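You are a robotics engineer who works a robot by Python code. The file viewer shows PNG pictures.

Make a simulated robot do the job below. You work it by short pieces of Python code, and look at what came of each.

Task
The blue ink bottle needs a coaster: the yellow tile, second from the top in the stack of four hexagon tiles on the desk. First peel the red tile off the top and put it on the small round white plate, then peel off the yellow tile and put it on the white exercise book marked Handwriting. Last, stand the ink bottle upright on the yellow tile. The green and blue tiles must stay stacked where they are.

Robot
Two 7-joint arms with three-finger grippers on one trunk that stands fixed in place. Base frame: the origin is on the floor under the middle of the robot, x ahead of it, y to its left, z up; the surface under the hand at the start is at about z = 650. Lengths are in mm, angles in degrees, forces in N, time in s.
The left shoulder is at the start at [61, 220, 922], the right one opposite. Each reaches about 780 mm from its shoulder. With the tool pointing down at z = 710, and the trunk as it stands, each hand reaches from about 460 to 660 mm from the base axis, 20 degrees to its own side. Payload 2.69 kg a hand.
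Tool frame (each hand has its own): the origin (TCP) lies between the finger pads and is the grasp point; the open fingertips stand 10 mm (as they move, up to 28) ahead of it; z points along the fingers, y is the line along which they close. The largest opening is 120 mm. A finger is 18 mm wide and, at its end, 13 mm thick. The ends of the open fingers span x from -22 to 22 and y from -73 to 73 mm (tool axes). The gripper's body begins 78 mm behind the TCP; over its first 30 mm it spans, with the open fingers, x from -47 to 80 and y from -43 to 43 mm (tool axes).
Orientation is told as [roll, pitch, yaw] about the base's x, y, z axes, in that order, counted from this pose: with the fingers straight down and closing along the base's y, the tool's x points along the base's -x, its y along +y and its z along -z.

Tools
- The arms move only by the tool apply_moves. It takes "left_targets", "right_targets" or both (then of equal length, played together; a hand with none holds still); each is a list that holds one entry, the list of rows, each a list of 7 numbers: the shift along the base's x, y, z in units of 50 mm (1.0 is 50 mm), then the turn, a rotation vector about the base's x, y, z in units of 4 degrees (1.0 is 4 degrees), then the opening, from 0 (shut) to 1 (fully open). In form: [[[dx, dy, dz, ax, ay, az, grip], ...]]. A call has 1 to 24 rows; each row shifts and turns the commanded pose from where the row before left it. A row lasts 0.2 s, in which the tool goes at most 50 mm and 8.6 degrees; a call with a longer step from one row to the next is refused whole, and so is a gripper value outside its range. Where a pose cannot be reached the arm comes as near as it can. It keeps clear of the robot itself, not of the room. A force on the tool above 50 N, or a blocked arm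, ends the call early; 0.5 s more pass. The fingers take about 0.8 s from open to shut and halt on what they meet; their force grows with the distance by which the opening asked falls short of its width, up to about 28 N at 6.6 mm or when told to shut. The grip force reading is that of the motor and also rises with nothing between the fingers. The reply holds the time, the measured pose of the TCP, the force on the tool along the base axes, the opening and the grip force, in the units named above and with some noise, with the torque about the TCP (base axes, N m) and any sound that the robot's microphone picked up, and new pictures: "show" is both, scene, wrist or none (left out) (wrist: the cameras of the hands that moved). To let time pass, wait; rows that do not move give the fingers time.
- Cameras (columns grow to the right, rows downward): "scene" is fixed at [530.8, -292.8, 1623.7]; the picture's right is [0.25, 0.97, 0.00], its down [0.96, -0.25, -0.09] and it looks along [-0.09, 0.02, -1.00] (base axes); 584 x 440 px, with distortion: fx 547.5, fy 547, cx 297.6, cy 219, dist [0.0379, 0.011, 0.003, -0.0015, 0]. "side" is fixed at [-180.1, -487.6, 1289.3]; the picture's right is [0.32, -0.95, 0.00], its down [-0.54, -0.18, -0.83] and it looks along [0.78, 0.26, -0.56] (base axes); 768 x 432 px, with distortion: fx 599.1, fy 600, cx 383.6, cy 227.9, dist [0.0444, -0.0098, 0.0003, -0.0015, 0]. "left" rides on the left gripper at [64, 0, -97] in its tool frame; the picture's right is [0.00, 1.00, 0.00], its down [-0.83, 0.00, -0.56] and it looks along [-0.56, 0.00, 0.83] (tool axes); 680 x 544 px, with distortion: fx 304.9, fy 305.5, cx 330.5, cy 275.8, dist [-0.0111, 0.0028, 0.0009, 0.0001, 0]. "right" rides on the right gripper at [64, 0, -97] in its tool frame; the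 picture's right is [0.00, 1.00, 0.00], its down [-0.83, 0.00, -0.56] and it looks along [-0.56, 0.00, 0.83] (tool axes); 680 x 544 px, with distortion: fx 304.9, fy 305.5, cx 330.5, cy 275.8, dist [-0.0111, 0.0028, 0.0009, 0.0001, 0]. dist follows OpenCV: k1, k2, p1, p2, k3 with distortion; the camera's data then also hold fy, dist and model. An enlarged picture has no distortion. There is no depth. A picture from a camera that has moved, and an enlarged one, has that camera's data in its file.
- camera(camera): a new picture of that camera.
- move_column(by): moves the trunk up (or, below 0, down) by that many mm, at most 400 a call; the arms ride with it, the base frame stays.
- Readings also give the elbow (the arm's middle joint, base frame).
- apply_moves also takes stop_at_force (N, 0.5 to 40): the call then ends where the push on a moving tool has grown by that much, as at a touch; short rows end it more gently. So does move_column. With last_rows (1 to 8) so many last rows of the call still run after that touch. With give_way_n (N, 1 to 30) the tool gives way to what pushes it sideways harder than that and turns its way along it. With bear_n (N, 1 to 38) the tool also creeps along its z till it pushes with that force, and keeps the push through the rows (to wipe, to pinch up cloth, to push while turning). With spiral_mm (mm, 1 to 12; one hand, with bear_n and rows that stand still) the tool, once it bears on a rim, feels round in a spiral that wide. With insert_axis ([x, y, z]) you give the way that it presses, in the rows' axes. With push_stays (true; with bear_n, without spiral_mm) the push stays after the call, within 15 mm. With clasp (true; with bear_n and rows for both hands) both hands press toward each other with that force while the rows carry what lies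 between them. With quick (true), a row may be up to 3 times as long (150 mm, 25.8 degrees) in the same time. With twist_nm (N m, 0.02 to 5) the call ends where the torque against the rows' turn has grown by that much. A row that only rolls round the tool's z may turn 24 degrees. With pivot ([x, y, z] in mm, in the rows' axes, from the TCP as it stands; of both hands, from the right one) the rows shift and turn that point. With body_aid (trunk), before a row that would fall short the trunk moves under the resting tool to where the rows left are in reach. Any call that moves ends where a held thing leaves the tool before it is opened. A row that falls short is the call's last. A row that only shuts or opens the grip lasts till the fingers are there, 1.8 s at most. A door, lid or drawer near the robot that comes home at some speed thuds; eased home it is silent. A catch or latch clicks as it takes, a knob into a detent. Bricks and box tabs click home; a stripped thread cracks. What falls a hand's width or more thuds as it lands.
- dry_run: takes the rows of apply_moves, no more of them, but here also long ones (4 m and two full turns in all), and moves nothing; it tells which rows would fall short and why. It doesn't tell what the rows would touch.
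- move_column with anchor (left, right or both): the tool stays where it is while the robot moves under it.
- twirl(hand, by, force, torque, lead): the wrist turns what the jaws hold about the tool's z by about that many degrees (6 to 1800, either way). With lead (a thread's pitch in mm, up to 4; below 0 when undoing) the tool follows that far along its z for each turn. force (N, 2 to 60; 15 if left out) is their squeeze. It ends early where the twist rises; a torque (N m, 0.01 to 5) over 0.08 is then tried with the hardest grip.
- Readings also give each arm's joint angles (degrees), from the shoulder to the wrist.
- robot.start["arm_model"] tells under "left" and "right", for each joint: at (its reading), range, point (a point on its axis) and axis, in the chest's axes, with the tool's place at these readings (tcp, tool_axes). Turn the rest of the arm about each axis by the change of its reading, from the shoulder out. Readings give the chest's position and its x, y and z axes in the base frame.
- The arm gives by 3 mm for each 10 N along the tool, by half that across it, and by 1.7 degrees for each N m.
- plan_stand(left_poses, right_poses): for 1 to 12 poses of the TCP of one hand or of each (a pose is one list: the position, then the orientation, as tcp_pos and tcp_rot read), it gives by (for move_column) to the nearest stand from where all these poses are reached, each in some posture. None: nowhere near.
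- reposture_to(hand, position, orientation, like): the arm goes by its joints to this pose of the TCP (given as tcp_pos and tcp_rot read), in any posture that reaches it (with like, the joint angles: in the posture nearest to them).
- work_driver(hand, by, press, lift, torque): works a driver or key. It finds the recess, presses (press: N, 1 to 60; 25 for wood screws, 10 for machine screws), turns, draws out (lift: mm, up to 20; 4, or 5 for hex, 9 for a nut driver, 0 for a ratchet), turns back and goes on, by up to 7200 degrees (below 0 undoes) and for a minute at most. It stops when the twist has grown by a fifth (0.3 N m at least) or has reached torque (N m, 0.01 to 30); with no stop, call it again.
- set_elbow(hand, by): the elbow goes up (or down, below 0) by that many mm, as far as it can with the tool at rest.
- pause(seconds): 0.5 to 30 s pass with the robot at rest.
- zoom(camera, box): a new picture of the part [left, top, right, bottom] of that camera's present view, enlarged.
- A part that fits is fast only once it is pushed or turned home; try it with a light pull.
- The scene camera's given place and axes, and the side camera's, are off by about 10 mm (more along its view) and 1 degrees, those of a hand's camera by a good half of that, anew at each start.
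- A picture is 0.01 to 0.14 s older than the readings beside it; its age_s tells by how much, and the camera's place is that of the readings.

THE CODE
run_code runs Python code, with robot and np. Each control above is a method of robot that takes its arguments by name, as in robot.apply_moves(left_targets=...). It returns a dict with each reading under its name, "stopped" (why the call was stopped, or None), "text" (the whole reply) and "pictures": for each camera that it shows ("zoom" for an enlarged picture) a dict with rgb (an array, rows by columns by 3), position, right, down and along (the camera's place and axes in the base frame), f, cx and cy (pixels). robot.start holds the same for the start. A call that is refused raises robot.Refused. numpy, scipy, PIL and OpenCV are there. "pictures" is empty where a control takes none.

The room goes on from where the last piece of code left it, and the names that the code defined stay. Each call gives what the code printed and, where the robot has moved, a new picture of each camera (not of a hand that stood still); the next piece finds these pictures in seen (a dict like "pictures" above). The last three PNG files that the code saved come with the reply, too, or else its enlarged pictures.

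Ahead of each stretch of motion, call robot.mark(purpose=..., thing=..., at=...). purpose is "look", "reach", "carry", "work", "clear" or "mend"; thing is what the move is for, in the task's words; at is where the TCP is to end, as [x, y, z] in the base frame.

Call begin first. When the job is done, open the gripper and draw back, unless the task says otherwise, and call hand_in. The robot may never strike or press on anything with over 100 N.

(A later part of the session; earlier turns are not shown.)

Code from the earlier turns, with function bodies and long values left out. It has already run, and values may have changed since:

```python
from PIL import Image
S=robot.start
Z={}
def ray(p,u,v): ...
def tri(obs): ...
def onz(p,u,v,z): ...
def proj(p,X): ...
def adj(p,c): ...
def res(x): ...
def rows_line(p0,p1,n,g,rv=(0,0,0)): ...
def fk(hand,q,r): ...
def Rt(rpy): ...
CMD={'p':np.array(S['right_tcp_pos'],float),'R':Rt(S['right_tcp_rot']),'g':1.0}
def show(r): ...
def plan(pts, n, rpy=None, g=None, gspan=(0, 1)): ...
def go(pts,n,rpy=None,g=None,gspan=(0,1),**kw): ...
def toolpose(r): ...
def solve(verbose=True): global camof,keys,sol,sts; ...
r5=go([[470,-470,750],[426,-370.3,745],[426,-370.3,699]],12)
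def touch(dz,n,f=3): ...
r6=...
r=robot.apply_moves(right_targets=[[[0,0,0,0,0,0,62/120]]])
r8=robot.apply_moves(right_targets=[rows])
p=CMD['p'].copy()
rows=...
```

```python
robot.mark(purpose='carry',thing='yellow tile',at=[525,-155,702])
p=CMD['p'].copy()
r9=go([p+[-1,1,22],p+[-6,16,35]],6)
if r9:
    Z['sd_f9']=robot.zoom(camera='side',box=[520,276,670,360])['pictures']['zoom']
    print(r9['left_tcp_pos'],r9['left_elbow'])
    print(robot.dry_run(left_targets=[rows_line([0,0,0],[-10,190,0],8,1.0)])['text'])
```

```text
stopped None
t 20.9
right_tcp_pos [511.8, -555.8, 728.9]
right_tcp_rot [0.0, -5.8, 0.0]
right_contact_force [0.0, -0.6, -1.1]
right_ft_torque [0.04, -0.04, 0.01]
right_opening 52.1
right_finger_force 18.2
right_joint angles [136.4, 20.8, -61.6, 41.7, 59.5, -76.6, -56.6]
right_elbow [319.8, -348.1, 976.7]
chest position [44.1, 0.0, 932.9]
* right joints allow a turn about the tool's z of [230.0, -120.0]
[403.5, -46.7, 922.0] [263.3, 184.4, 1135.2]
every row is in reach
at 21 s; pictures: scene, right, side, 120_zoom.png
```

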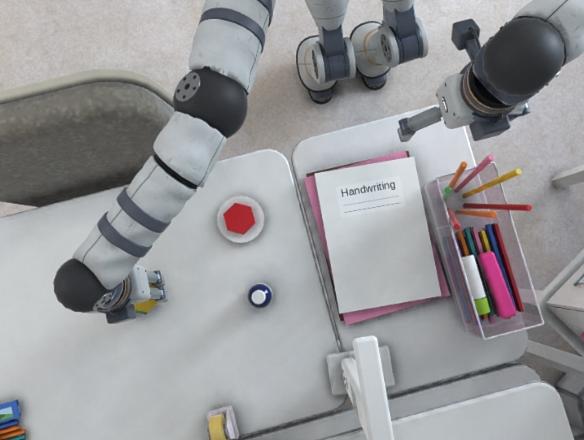

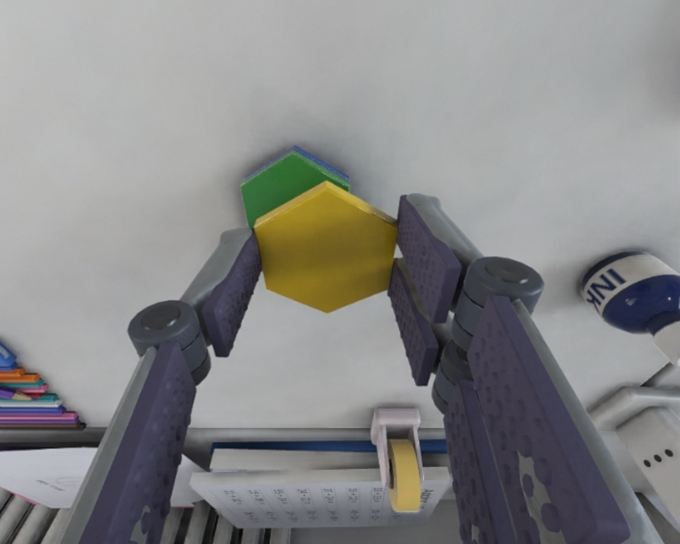

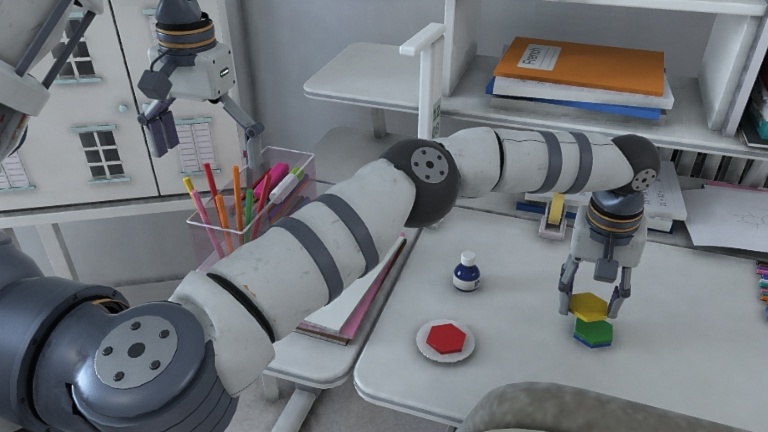

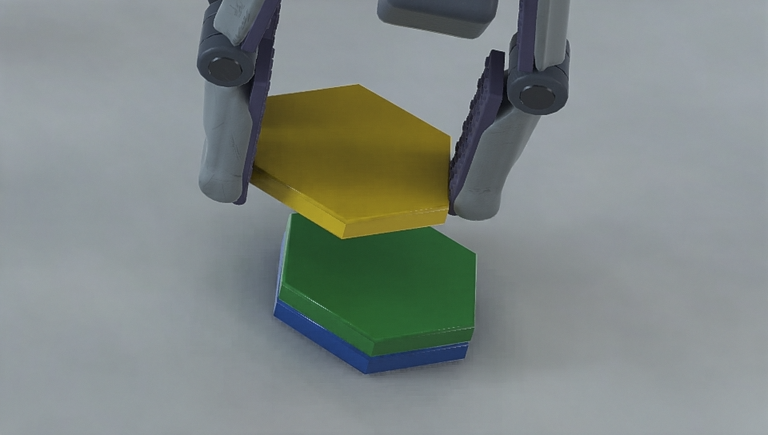

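```python
robot.mark(purpose='carry',thing='yellow tile',at=[520,-152,701])
n=15
rows,Q,R1,g1=plan([[503,-500,780],[500,-300,775],[520,-152,775],[520,-152,711]],n)
print(Q.round(0))
s=0.5-0.5*np.cos(np.pi*np.clip(np.arange(n+1)/10,0,1))
L=[[0.,float(180*(s[i+1]-s[i])/50),0.,0.,0.,0.,1.] for i in range(n)]
d=robot.dry_run(right_targets=[rows],left_targets=[L])['text'];print(d)
mx=max(np.linalg.norm(r[:3]) for r in rows);print(mx)
if 'every row' in d and mx<=1:
    r10=robot.apply_moves(right_targets=[rows],left_targets=[L]);CMD['p']=Q[-1].copy();show(r10);print(r10['left_tcp_pos'],r10['left_contact_force'])
    if not r10['stopped']:
        r11=touch(16,10)
        Z['r11_t']=robot.zoom(camera='right',box=[225,150,435,318])['pictures']['zoom']
```

```text
[[ 510. -554.  730.]
 [ 510. -551.  734.]
 [ 508. -539.  741.]
 [ 507. -518.  750.]
 [ 506. -489.  757.]
 [ 505. -453.  763.]
 [ 505. -412.  767.]
 [ 506. -368.  770.]
 [ 508. -322.  770.]
 [ 510. -278.  767.]
 [ 512. -237.  763.]
 [ 515. -202.  755.]
 [ 518. -174.  744.]
 [ 519. -157.  729.]
 [ 520. -152.  716.]
 [ 520. -152.  711.]]
every row is in reach
0.9043237977298897
stopped None
t 24.2
right_tcp_pos [519.2, -151.8, 707.1]
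right_tcp_rot [0.0, -5.8, 0.0]
right_contact_force [-0.3, 0.0, -0.4]
right_ft_torque [0.02, 0.02, 0.01]
right_opening 52.1
right_finger_force 18.7
right_joint angles [163.7, -21.1, -10.2, 88.3, 31.2, -42.8, -13.0]
right_elbow [281.7, -119.8, 1088.0]
chest position [44.2, 0.0, 933.0]
* left joints allow a turn about the tool's z of [240.0, -110.0]
* right joints allow a turn about the tool's z of [190.0, -220.0]
[403.7, 134.2, 922.6] [0.1, 0.6, -0.3]
stopped stopped in row 7 (right hand): the force on the tool changed by as much as was asked; the commanded pose now lies on the row's line, as far along as the tool got
t 26.1
right_tcp_pos [519.7, -152.4, 700.8]
right_tcp_rot [0.1, -5.8, 0.0]
right_contact_force [-0.3, -0.1, 0.3]
right_ft_torque [0.01, 0.0, 0.01]
right_opening 52.1
right_finger_force 18.5
right_joint angles [163.5, -15.5, -3.8, 88.2, 19.4, -39.5, -4.9]
right_elbow [288.4, -142.3, 1090.2]
chest position [44.1, 0.0, 932.8]
* right joints allow a turn about the tool's z of [190.0, -220.0]
* stopped in row 7 (right hand) the force on the tool changed by as much as was asked; the commanded pose now lies on the row's line, as far along as the tool got
at 26 s; pictures: scene, right, left, side, 126_zoom.png
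```

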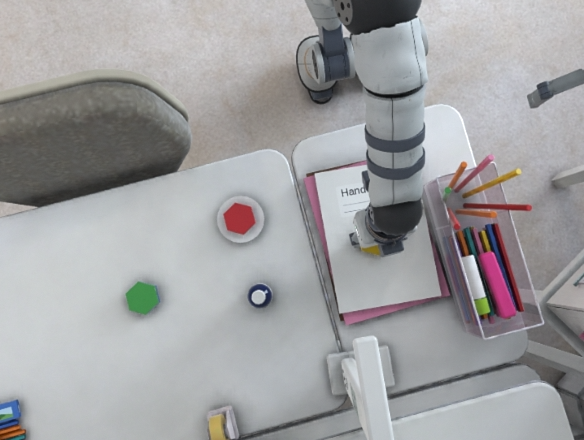

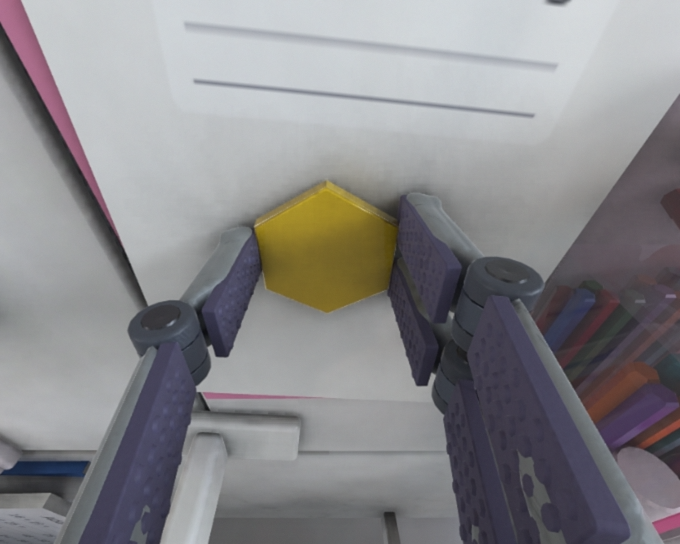

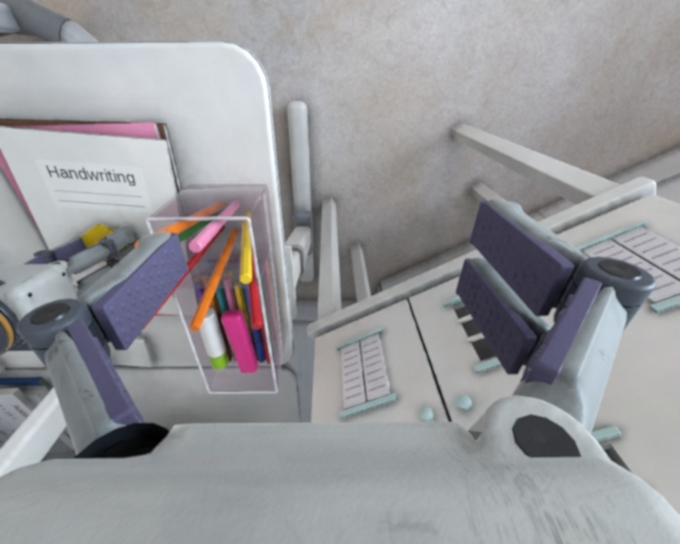

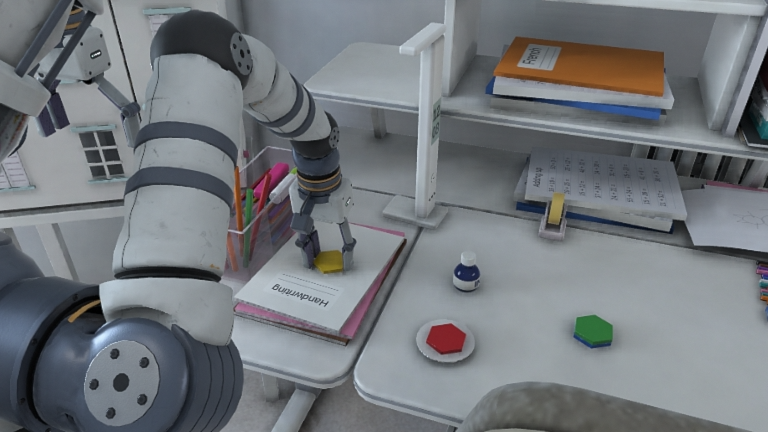

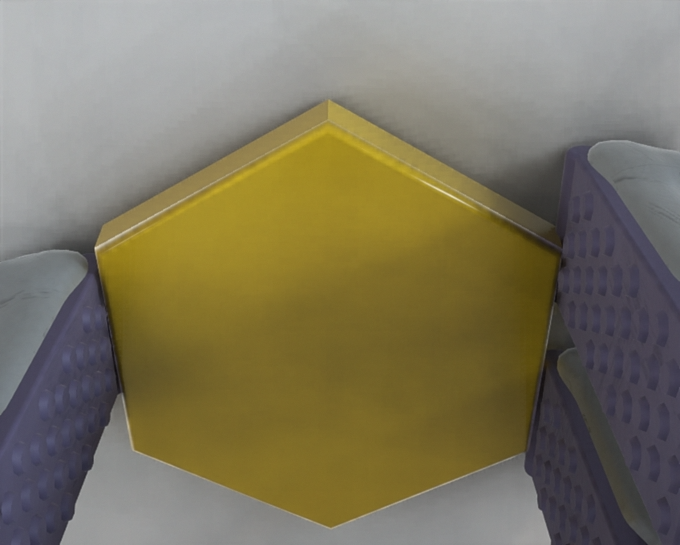

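```python
hc=sol[-1]
def hcam(p,r):
    t,R=toolpose(r);q=dict(p);q['position']=t+R@hc['position']
    for a in('right','down','along'):q[a]=R@hc[a]
    return q
c6=hcam(Z['r6_bot'],r6)
print('cap top',tri([(c6,342,505),(camof('sc_pb'),303,382),(camof('sd_pb'),414,51),(camof('r_pb'),305,498)]))
def onx(p,u,v,x):
    o,d=ray(p,u,v);return (o+d*(x-o[0])/d[0]).round(1)
print('body sides',onx(c6,214,228,565),onx(c6,470,228,565),'cap sides',onx(c6,262,490,567),onx(c6,422,490,567))
print('label bottom/top',onx(c6,342,63,547),onx(c6,342,173,547),'foot',onz(c6,342,32,650.4))
c11=hcam(Z['r11_t'],r11)
Y=np.array([onz(c11,u,v,678.2) for u,v in [(328,119),(562,248),(528,452),(331,528),(133,449),(95,248)]]);print(Y.mean(0),np.linalg.norm(Y-Y.mean(0),axis=1))
Z['sd_g']=robot.zoom(camera='side',box=[545,296,645,356])['pictures']['zoom']
```

```text
cap top (array([ 567.6, -370.1,  711.8]), [0.9, 0.4, 0.4, 0.8])
body sides [ 565.  -390.4  676.5] [ 565.  -349.   676.4] cap sides [ 567.  -380.8  711.1] [ 567.  -358.3  711. ]
label bottom/top [ 547.  -369.8  658.1] [ 547.  -369.7  676.1] foot [ 550.56770324 -369.82017669  650.4       ]
[ 523.90781564 -152.33918992  678.2       ] [29.68623151 29.62449891 29.72628316 29.47121429 29.45624605 29.64981325]
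at 26 s; pictures: 128_zoom.png
```

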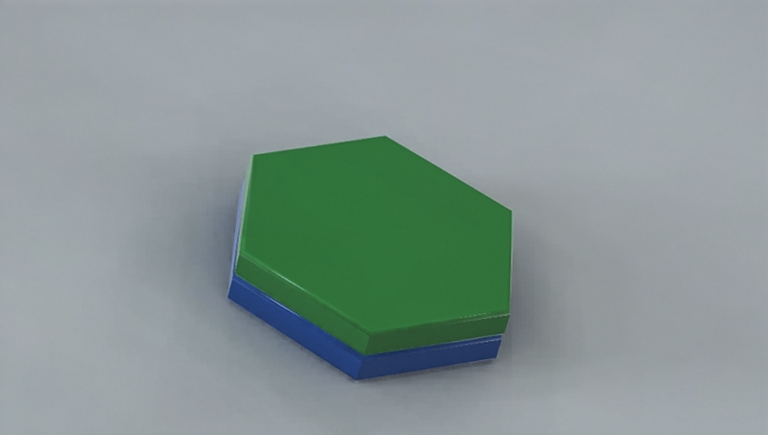

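```python
robot.mark(purpose='clear',thing='yellow tile',at=[521,-158,735])
r=robot.apply_moves(right_targets=[[[0,0,0,0,0,0,64/120]]]);CMD['g']=64/120;print(r['right_opening'],r['right_tcp_pos'],r['stopped'])
if r['right_opening']>58:
    CMD['p']=(np.array(r['right_tcp_pos'])+np.array(r11['right_tcp_pos']))/2
    p=CMD['p'].copy()
    pts=[p+[0,0,70],[520,-250,800],[565,-385,830],[568,-372,790],[568,-370,750],[568,-370,720]]
    rows,Q,_,_=plan(pts,15);print(Q.round(0))
```

```text
64.1 [519.6, -152.7, 700.8] None
[[ 520. -153.  701.]
 [ 520. -153.  704.]
 [ 520. -154.  715.]
 [ 520. -161.  730.]
 [ 521. -175.  747.]
 [ 524. -197.  763.]
 [ 528. -224.  777.]
 [ 534. -255.  788.]
 [ 541. -287.  795.]
 [ 549. -319.  797.]
 [ 558. -348.  791.]
 [ 565. -366.  773.]
 [ 568. -370.  751.]
 [ 568. -370.  734.]
 [ 568. -370.  724.]
 [ 568. -370.  720.]]
at 27 s; pictures: scene, right, side
```

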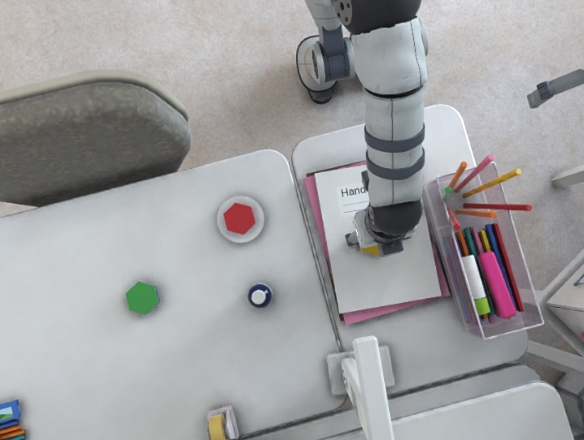

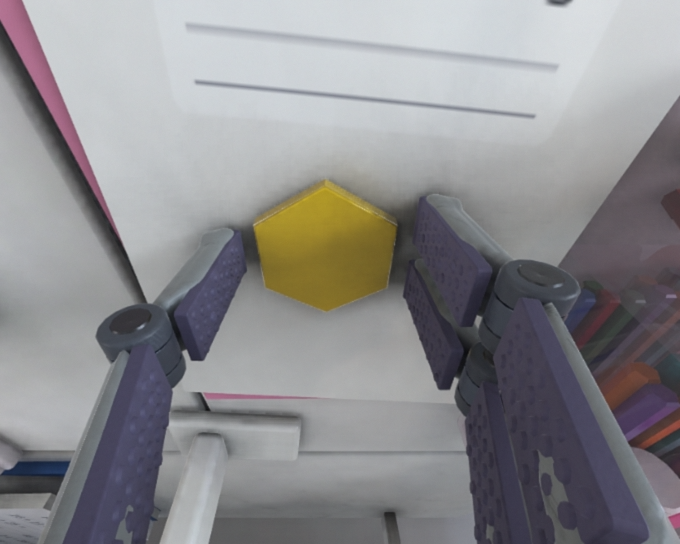

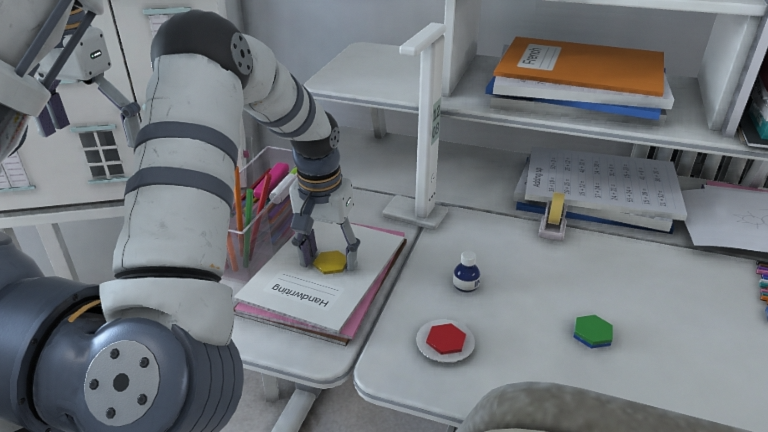

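```python
robot.mark(purpose='reach',thing='blue ink bottle',at=[568,-370,687])
pts=[p+[0,0,65],[518,-255,785],[563,-388,825],[568,-372,785],[568,-370,740],[567.6,-370,687.5]]
rows,Q,_,_=plan(pts,17);print(Q.round(0)[8:])
r12=go(pts,17,rpy=[0,0,0])
if r12:
    Z['r12_b']=robot.zoom(camera='right',box=[180,170,480,410])['pictures']['zoom']
    Z['sd_12']=robot.zoom(camera='side',box=[400,230,542,310])['pictures']['zoom']
```

```text
[[ 536. -271.  783.]
 [ 543. -301.  788.]
 [ 551. -331.  788.]
 [ 560. -357.  778.]
 [ 566. -369.  755.]
 [ 567. -370.  732.]
 [ 568. -370.  713.]
 [ 568. -370.  699.]
 [ 568. -370.  690.]
 [ 568. -370.  688.]]
stopped None
t 30.6
right_tcp_pos [568.2, -369.1, 688.2]
right_tcp_rot [0.0, 0.1, -0.2]
right_contact_force [0.6, -0.3, -0.1]
right_ft_torque [0.01, -0.01, 0.0]
right_opening 64.1
right_finger_force 0.1
right_joint angles [144.7, 11.9, -13.4, 52.3, 8.5, -61.4, -20.2]
right_elbow [330.4, -287.9, 1014.2]
chest position [43.6, -0.2, 934.0]
* right joints allow a turn about the tool's z of [210.0, -170.0]
at 31 s; pictures: scene, right, side, 133_zoom.png, 134_zoom.png
```

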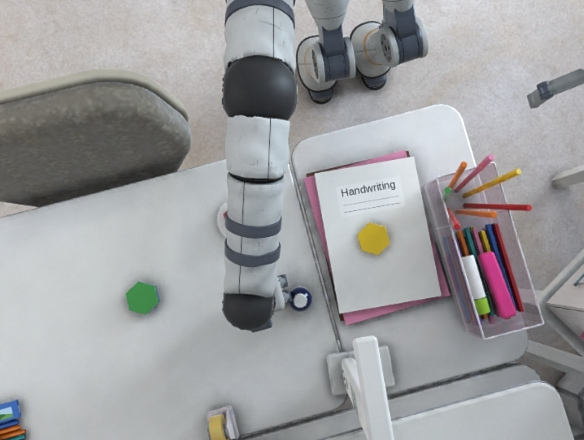

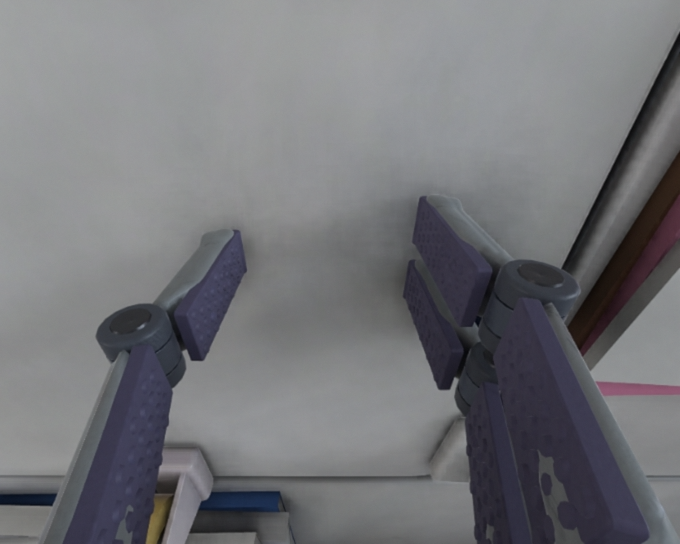

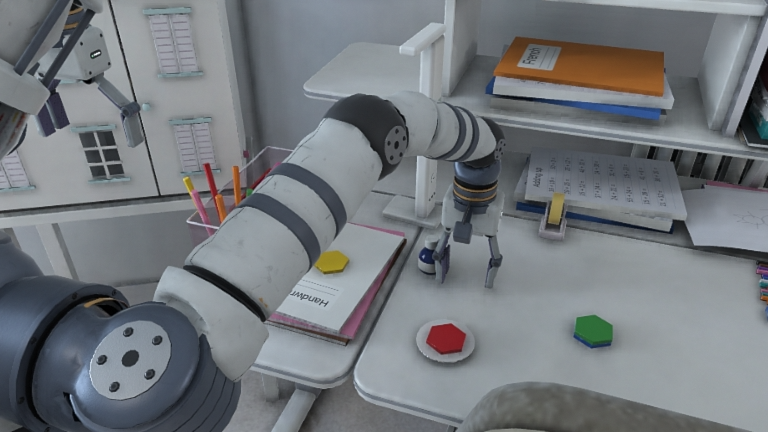

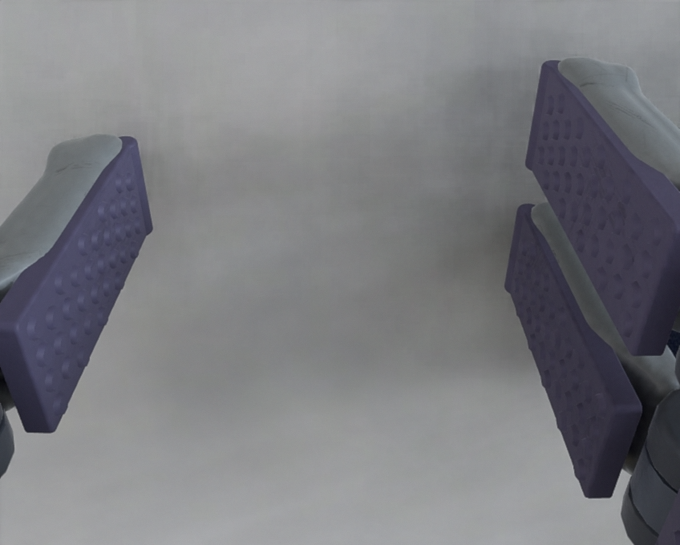

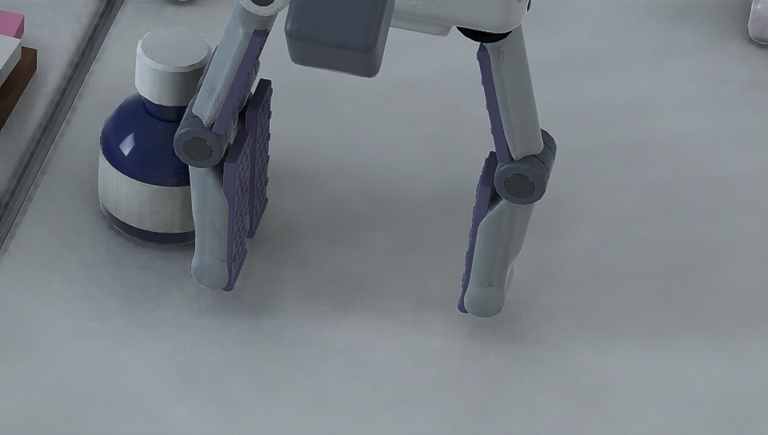

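```python
print(r12['text'])
Z['sc_12']=robot.zoom(camera='scene',box=[255,260,355,335])['pictures']['zoom']
Z['sc_12y']=robot.zoom(camera='scene',box=[325,200,425,275])['pictures']['zoom']
Image.fromarray(robot.camera(camera='left')['pictures']['left']['rgb']).save('l.png')
Image.fromarray(Z['sc_12']['rgb']).save('a.png');Image.fromarray(Z['sc_12y']['rgb']).save('b.png')
print(onz(camof('sd_12'),173,48,711.3))
print(fk('right',r12['right_joint angles'],r12))
```

```text
t: 30.6
left_tcp_pos: [403.7, 134.1, 923.0]
left_tcp_rot: [0.0, -0.1, 0.0]
left_contact_force: [-0.4, 0.8, -0.2]
left_ft_torque: [-0.02, 0.01, -0.01]
left_opening: 120.2
left_finger_force: 0.0
left_joint angles: [160.9, 33.3, 79.9, 96.5, -55.7, -98.7, 62.8]
left_elbow: [264.9, 357.6, 1087.5]
right_tcp_pos: [568.2, -369.1, 688.2]
right_tcp_rot: [0.0, 0.1, -0.2]
right_contact_force: [0.6, -0.3, -0.1]
right_ft_torque: [0.01, -0.01, 0.0]
right_opening: 64.1
right_finger_force: 0.1
right_joint angles: [144.7, 11.9, -13.4, 52.3, 8.5, -61.4, -20.2]
right_elbow: [330.4, -287.9, 1014.2]
right joints allow a turn about the tool's z of: [210.0, -170.0]
trunk travel left (down, up): [-295.0, 143.0]
chest position: [43.6, -0.2, 934.0]
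chest axes: [[0.8577, 0.0, -0.5141], [0.0, 1.0, 0.0001], [0.5141, -0.0001, 0.8577]]
[ 591.61111163 -304.27523798  711.3       ]
[[  61. -154.  924.]
 [  61. -220.  924.]
 [ 139. -238.  958.]
 [ 331. -287. 1013.]
 [ 416. -314.  996.]
 [ 567. -370.  909.]
 [ 567. -370.  854.]
 [ 567. -370.  688.]]
at 31 s; pictures: l.png, a.png, b.png
```

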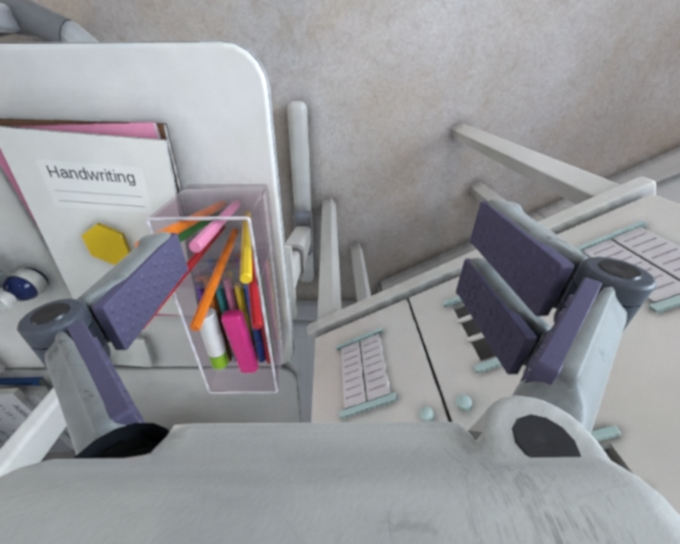

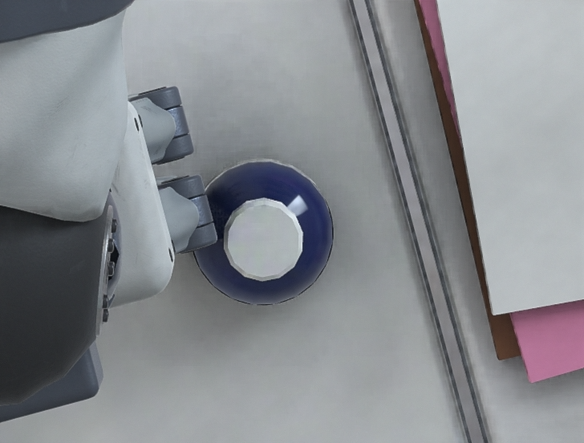

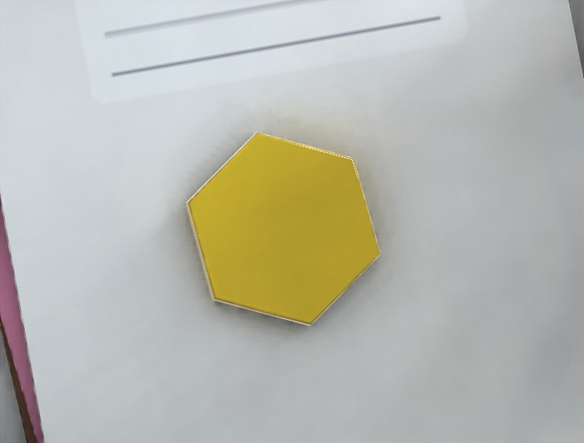

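```python
B,e=tri([(camof('sd_12'),173,48),(camof('sc_12'),263.5,239)]);print(B,e,onz(camof('sc_12'),263.5,239,711.3),onz(camof('sc_12'),263.5,233.5,677))
print('tile',np.mean([onz(camof('sc_12y'),u,v,678.2) for u,v in [(258,133),(354,160),(381,255),(311,325),(215,299),(189,203)]],0))
print('book edge',onz(camof('sc_12'),470,240,655),onz(camof('sc_12'),417,0,655))
Z['sc_full']=S['pictures']['scene'];Z['sd_full']=S['pictures']['side'];Z['r_full']=S['pictures']['right']
print('lamp head near corners',tri([(camof('sc_full'),353,339),(camof('sd_hand'),138,75)]),tri([(camof('sc_full'),376,336),(camof('sd_hand'),108,71)]))
print('pole foot',onz(camof('sd_hand'),162,408,665),onz(camof('sd_hand'),138,402,665),'base corner',onz(camof('sc_full'),327,354,660))
p=CMD['p'].copy()
pts=[p+[-45,-8,5],[505,-345,715],[515,-298,715],[555,-304,705],[591,-304,688]]
rows,Q,_,_=plan(pts,14);print(Q.round(0));print(robot.dry_run(right_targets=[rows])['text'])
```

```text
[ 591.2 -304.3  711.6] [0.1, 0.1] [ 591.17267294 -304.1772817   711.3       ] [ 591.81542749 -304.19897516  677.        ]
tile [ 523.25152059 -153.53210322  678.2       ]
book edge [ 611.04730341 -244.5934938   655.        ] [ 537.04717163 -241.26851855  655.        ]
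lamp head near corners (array([ 628.7, -254.5, 1006.9]), [0.5, 0.5]) (array([ 632.6, -229.7, 1006. ]), [1.7, 1.7])
pole foot [ 717.73790808 -263.39846895  665.        ] [ 720.19527436 -239.39520795  665.        ] base corner [ 695.31198412 -283.20467513  660.        ]
[[ 568. -370.  688.]
 [ 566. -370.  688.]
 [ 560. -371.  689.]
 [ 551. -371.  691.]
 [ 539. -367.  694.]
 [ 528. -359.  700.]
 [ 522. -344.  705.]
 [ 524. -327.  708.]
 [ 535. -314.  708.]
 [ 549. -307.  704.]
 [ 563. -304.  699.]
 [ 575. -304.  695.]
 [ 584. -304.  691.]
 [ 589. -304.  689.]
 [ 591. -304.  688.]]
every row is in reach
at 31 s; pictures: scene, side
```

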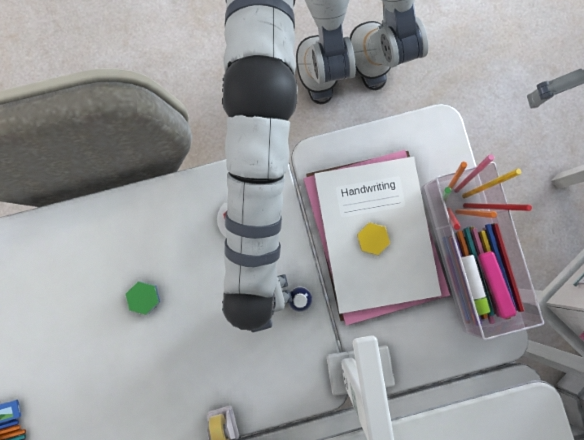

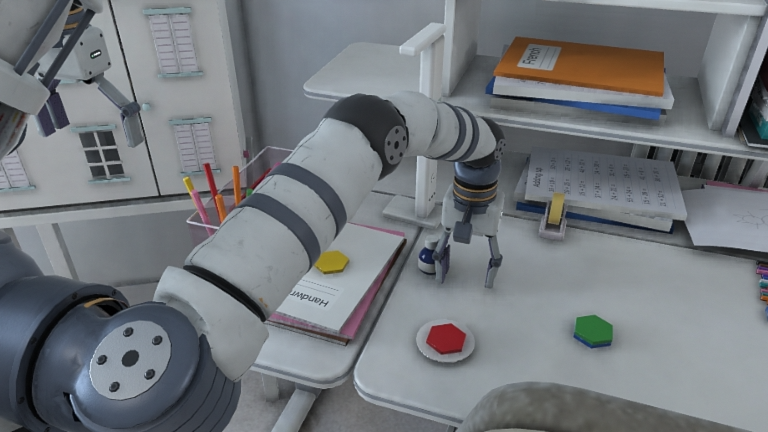

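```python
robot.mark(purpose='mend',thing='blue ink bottle',at=[537,-304.3,706])
r13=go([p+[-45,-8,5],[510,-340,710],[518,-305,708],[537,-304.3,706]],10)
if r13:
    Z['r13_b']=robot.zoom(camera='right',box=[205,230,455,430])['pictures']['zoom']
```

```text
stopped None
t 33.1
right_tcp_pos [535.2, -305.7, 706.3]
right_tcp_rot [0.0, 0.1, -0.2]
right_contact_force [-0.6, 0.6, -0.8]
right_ft_torque [0.05, -0.06, 0.0]
right_opening 64.1
right_finger_force 0.2
right_joint angles [156.1, 3.7, -12.0, 73.3, 9.5, -52.5, -15.7]
right_elbow [315.9, -247.9, 1066.0]
chest position [43.4, -0.1, 934.0]
* right joints allow a turn about the tool's z of [210.0, -190.0]
at 33 s; pictures: scene, right, side, 143_zoom.png
```

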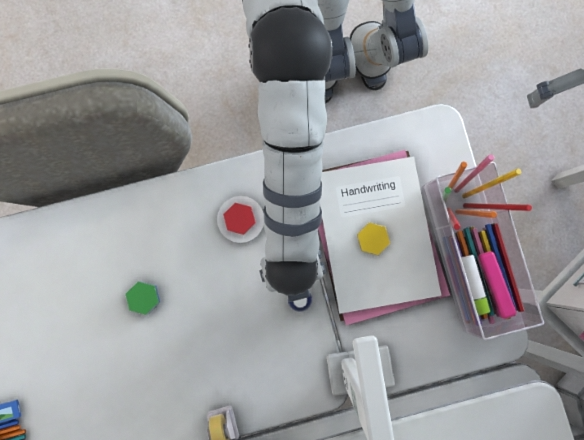

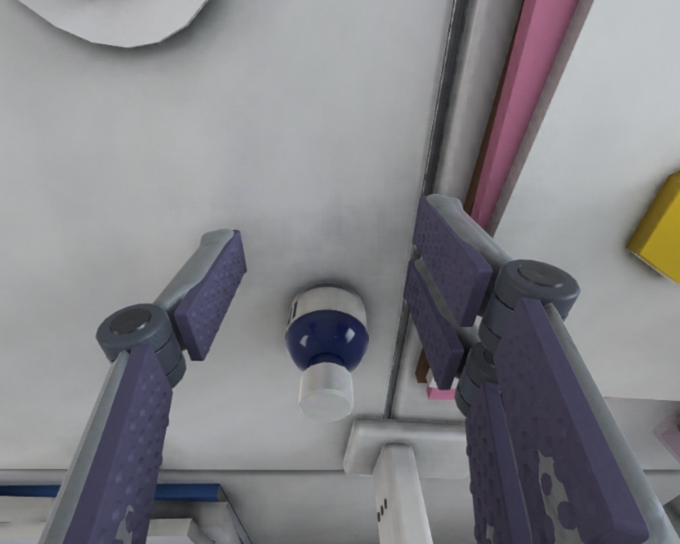

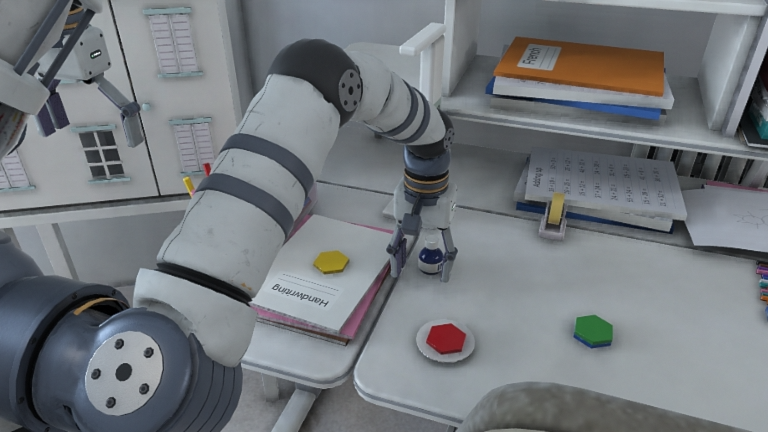

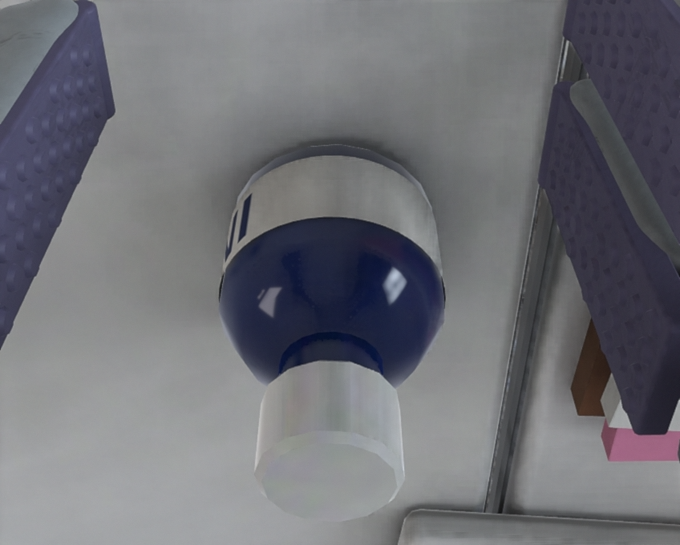

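```python
c13=hcam(Z['r13_b'],r13);b=onz(c13,329,481,711.5);print(b)
b=(b+B)/2
robot.mark(purpose='reach',thing='blue ink bottle',at=[float(b[0]),float(b[1]),687])
r14=go([[570,b[1],696],[b[0]+0.3,b[1],687]],6)
if r14:
    Z['r14_b']=robot.zoom(camera='right',box=[180,170,480,410])['pictures']['zoom']
```

```text
[ 589.20841467 -306.20433264  711.5       ]
stopped None
t 34.6
right_tcp_pos [591.2, -304.3, 687.5]
right_tcp_rot [0.0, 0.1, -0.2]
right_contact_force [0.2, 0.8, -0.2]
right_ft_torque [0.0, 0.02, -0.03]
right_opening 64.1
right_finger_force 0.1
right_joint angles [141.6, 5.1, -11.2, 46.8, 9.6, -64.4, -12.8]
right_elbow [342.8, -254.6, 1000.8]
chest position [43.3, -0.1, 934.0]
* right joints allow a turn about the tool's z of [200.0, -180.0]
at 35 s; pictures: scene, right, side, 147_zoom.png
```

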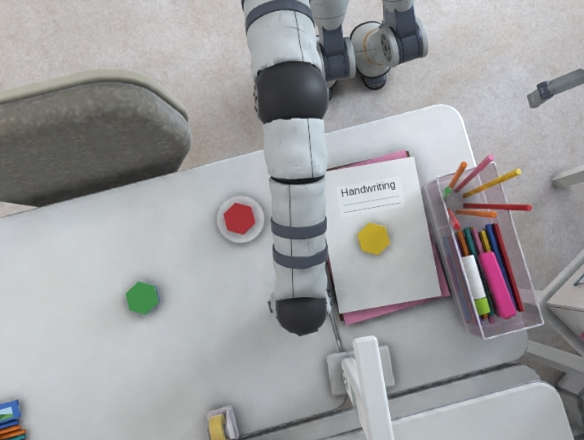

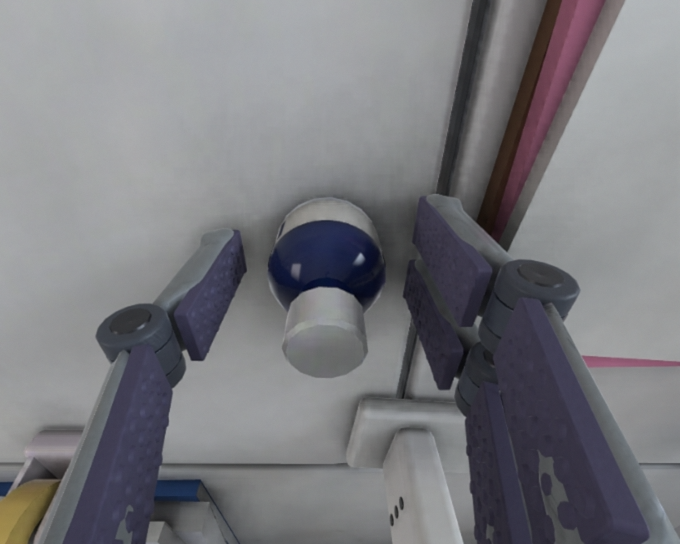

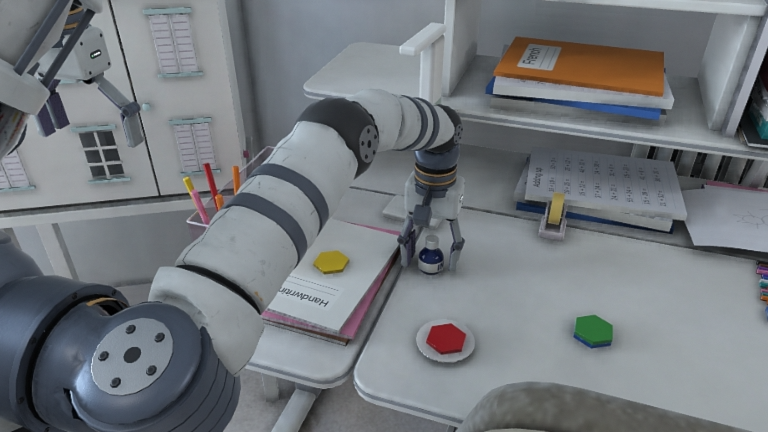

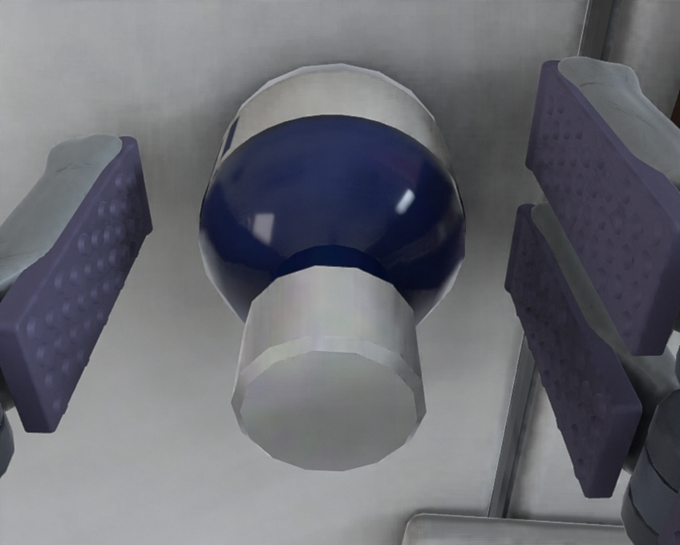

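```python
c14=hcam(Z['r14_b'],r14);print((onz(c14,329,351,711.5)+onz(c14,329,470,711.5))/2)
rows=[[0.]*6+[g/120] for g in (54,46,41,36,36)]
r15=robot.apply_moves(right_targets=[rows]);CMD['g']=36/120;show(r15)
Z['r15_b']=robot.zoom(camera='right',box=[180,170,480,410])['pictures']['zoom']
p=CMD['p'].copy()
pts=[p+[-2,0,45],[545,-285,745],[523,-155,755],[523.3,-153.2,726]]
rows,Q,_,_=plan(pts,13);print(Q.round(0));print(robot.dry_run(right_targets=[rows])['text'])
```

```text
[ 592.80830006 -304.12440505  711.5       ]
stopped None
t 37.1
right_tcp_pos [591.3, -304.3, 687.5]
right_tcp_rot [0.0, 0.1, -0.2]
right_contact_force [0.2, 0.1, -0.1]
right_ft_torque [-0.01, 0.0, 0.03]
right_opening 42.0
right_finger_force 16.5
right_joint angles [141.6, 5.1, -11.2, 46.9, 9.6, -64.3, -12.8]
right_elbow [342.8, -254.6, 1000.8]
chest position [43.4, -0.1, 934.0]
* right_mean force [0.03, 0.04, 0.05]
* right joints allow a turn about the tool's z of [200.0, -180.0]
[[ 591. -305.  687.]
 [ 590. -305.  690.]
 [ 589. -305.  698.]
 [ 584. -301.  711.]
 [ 575. -291.  723.]
 [ 564. -275.  732.]
 [ 554. -255.  739.]
 [ 545. -233.  742.]
 [ 537. -211.  743.]
 [ 531. -190.  742.]
 [ 527. -172.  740.]
 [ 524. -160.  735.]
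 [ 523. -154.  729.]
 [ 523. -153.  726.]]
every row is in reach
at 37 s; pictures: scene, right, side, 150_zoom.png
```

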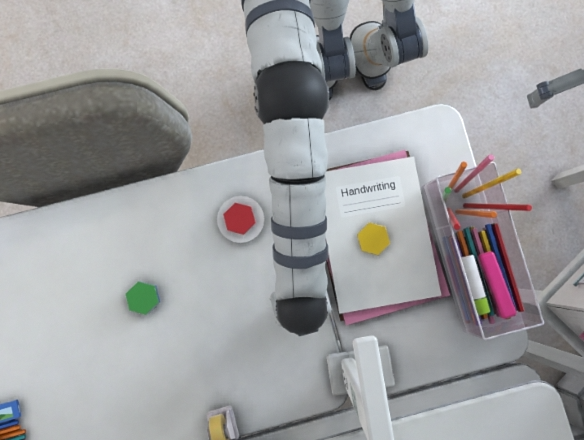

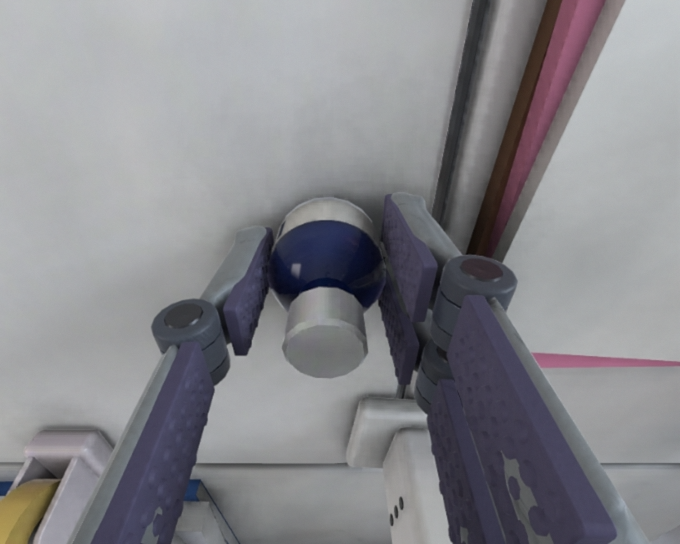

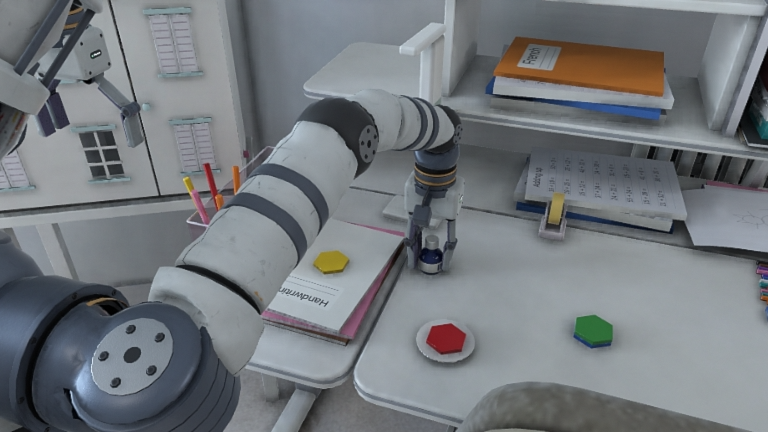

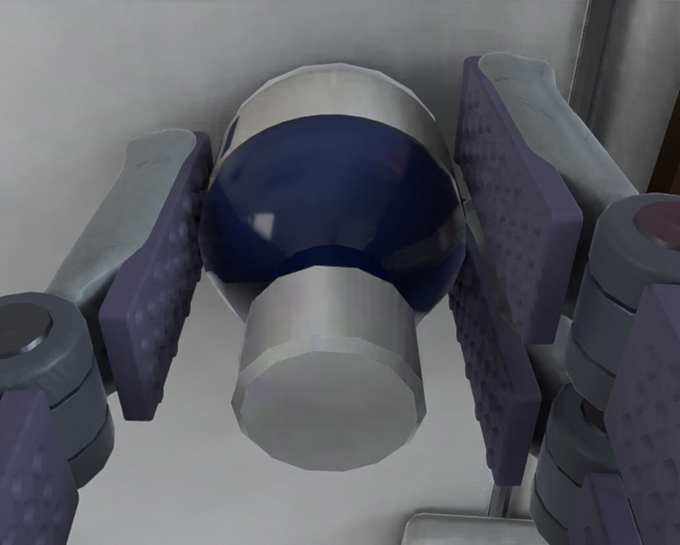

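```python
robot.mark(purpose='carry',thing='blue ink bottle',at=[523.3,-153.2,715.5])
r16=go([p+[-2,0,45],[545,-285,745],[523,-155,755],[523.3,-153.2,727]],13)
if r16:
    Z['r16_b']=robot.zoom(camera='right',box=[205,135,455,335])['pictures']['zoom']
    Z['sd_16']=robot.zoom(camera='side',box=[270,215,400,288])['pictures']['zoom']
```

```text
stopped None
t 40.2
right_tcp_pos [523.4, -154.1, 729.4]
right_tcp_rot [0.0, 0.1, -0.2]
right_contact_force [-0.2, 0.0, -0.6]
right_ft_torque [-0.04, 0.0, 0.01]
right_opening 42.0
right_finger_force 16.4
right_joint angles [162.5, -12.5, -2.6, 79.3, 12.8, -52.5, 0.0]
right_elbow [294.0, -159.7, 1091.9]
chest position [44.4, 0.2, 934.3]
* right joints allow a turn about the tool's z of [180.0, -210.0]
at 40 s; pictures: scene, right, side, 155_zoom.png, 156_zoom.png
```

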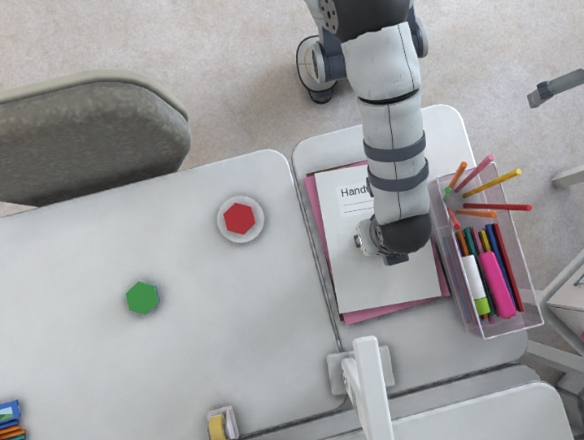

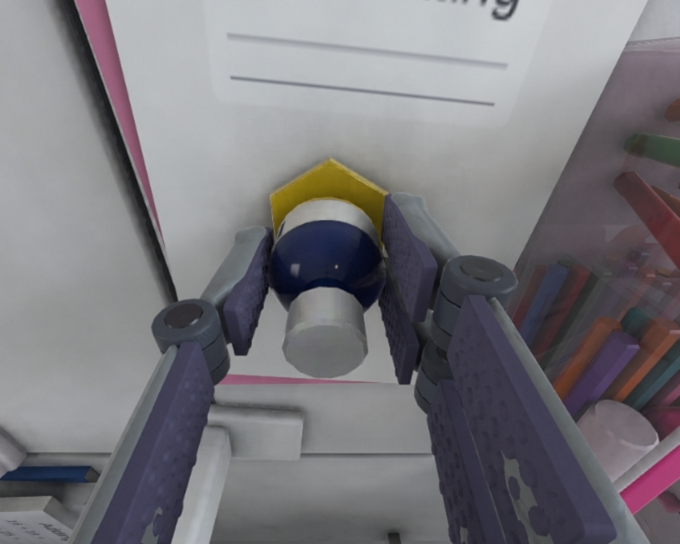

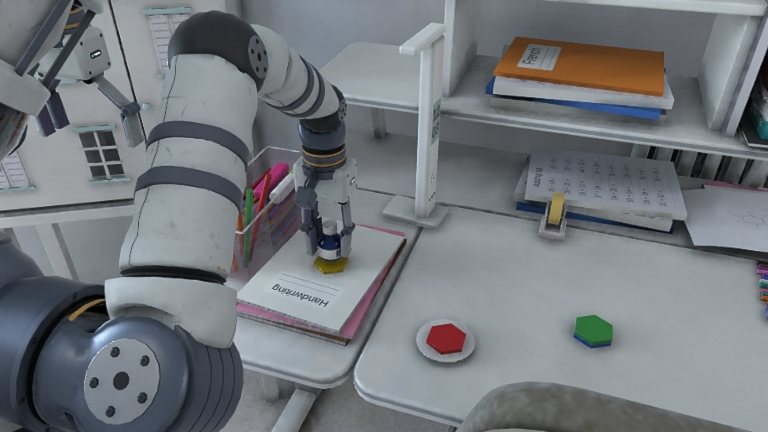

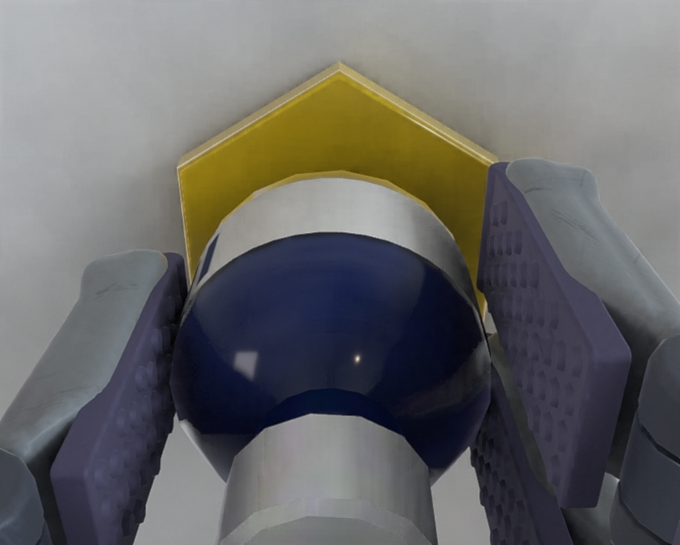

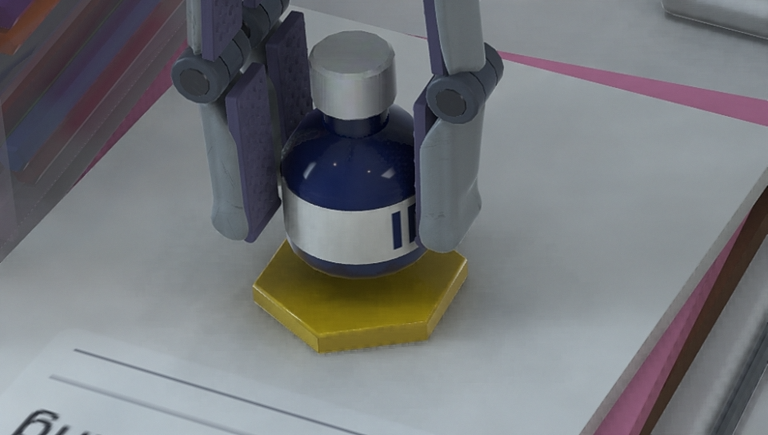

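```python
c16=hcam(Z['r16_b'],r16)
tc=(onz(c16,340,68,678.2)+[29.7,0,0]+onz(c16,177,168,678.2)+[14.85,25.7,0])/2
err=tc[:2]-(np.array(r16['right_tcp_pos'][:2])+[0.8,0.1]);print(tc,err)
err=np.clip(err,-2.5,2.5)
rows=[[float(err[0]/100),float(err[1]/100),-4/50,0,0,0,CMD['g']]]*2+[[0,0,-1.5/50,0,0,0,CMD['g']]]*8
r17=robot.apply_moves(right_targets=[rows],stop_at_force=3);show(r17)
Z['sd_17']=robot.zoom(camera='side',box=[270,215,400,288])['pictures']['zoom']
```

```text
[ 524.4331794  -153.10247276  678.2       ] [0.2331794  0.89752724]
stopped stopped in row 7 (right hand): the force on the tool changed by as much as was asked; the commanded pose now lies on the row's line, as far along as the tool got
t 42.0
right_tcp_pos [524.0, -152.4, 717.2]
right_tcp_rot [0.0, 0.0, -0.2]
right_contact_force [-0.7, 0.2, 1.4]
right_ft_torque [-0.01, 0.0, 0.02]
right_opening 42.0
right_finger_force 16.9
right_joint angles [161.1, -12.6, -2.6, 79.2, 12.8, -51.1, 0.0]
right_elbow [297.5, -158.3, 1082.9]
chest position [44.3, 0.1, 934.3]
* right joints allow a turn about the tool's z of [180.0, -210.0]
* stopped in row 7 (right hand) the force on the tool changed by as much as was asked; the commanded pose now lies on the row's line, as far along as the tool got
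at 42 s; pictures: scene, right, side, 159_zoom.png
```

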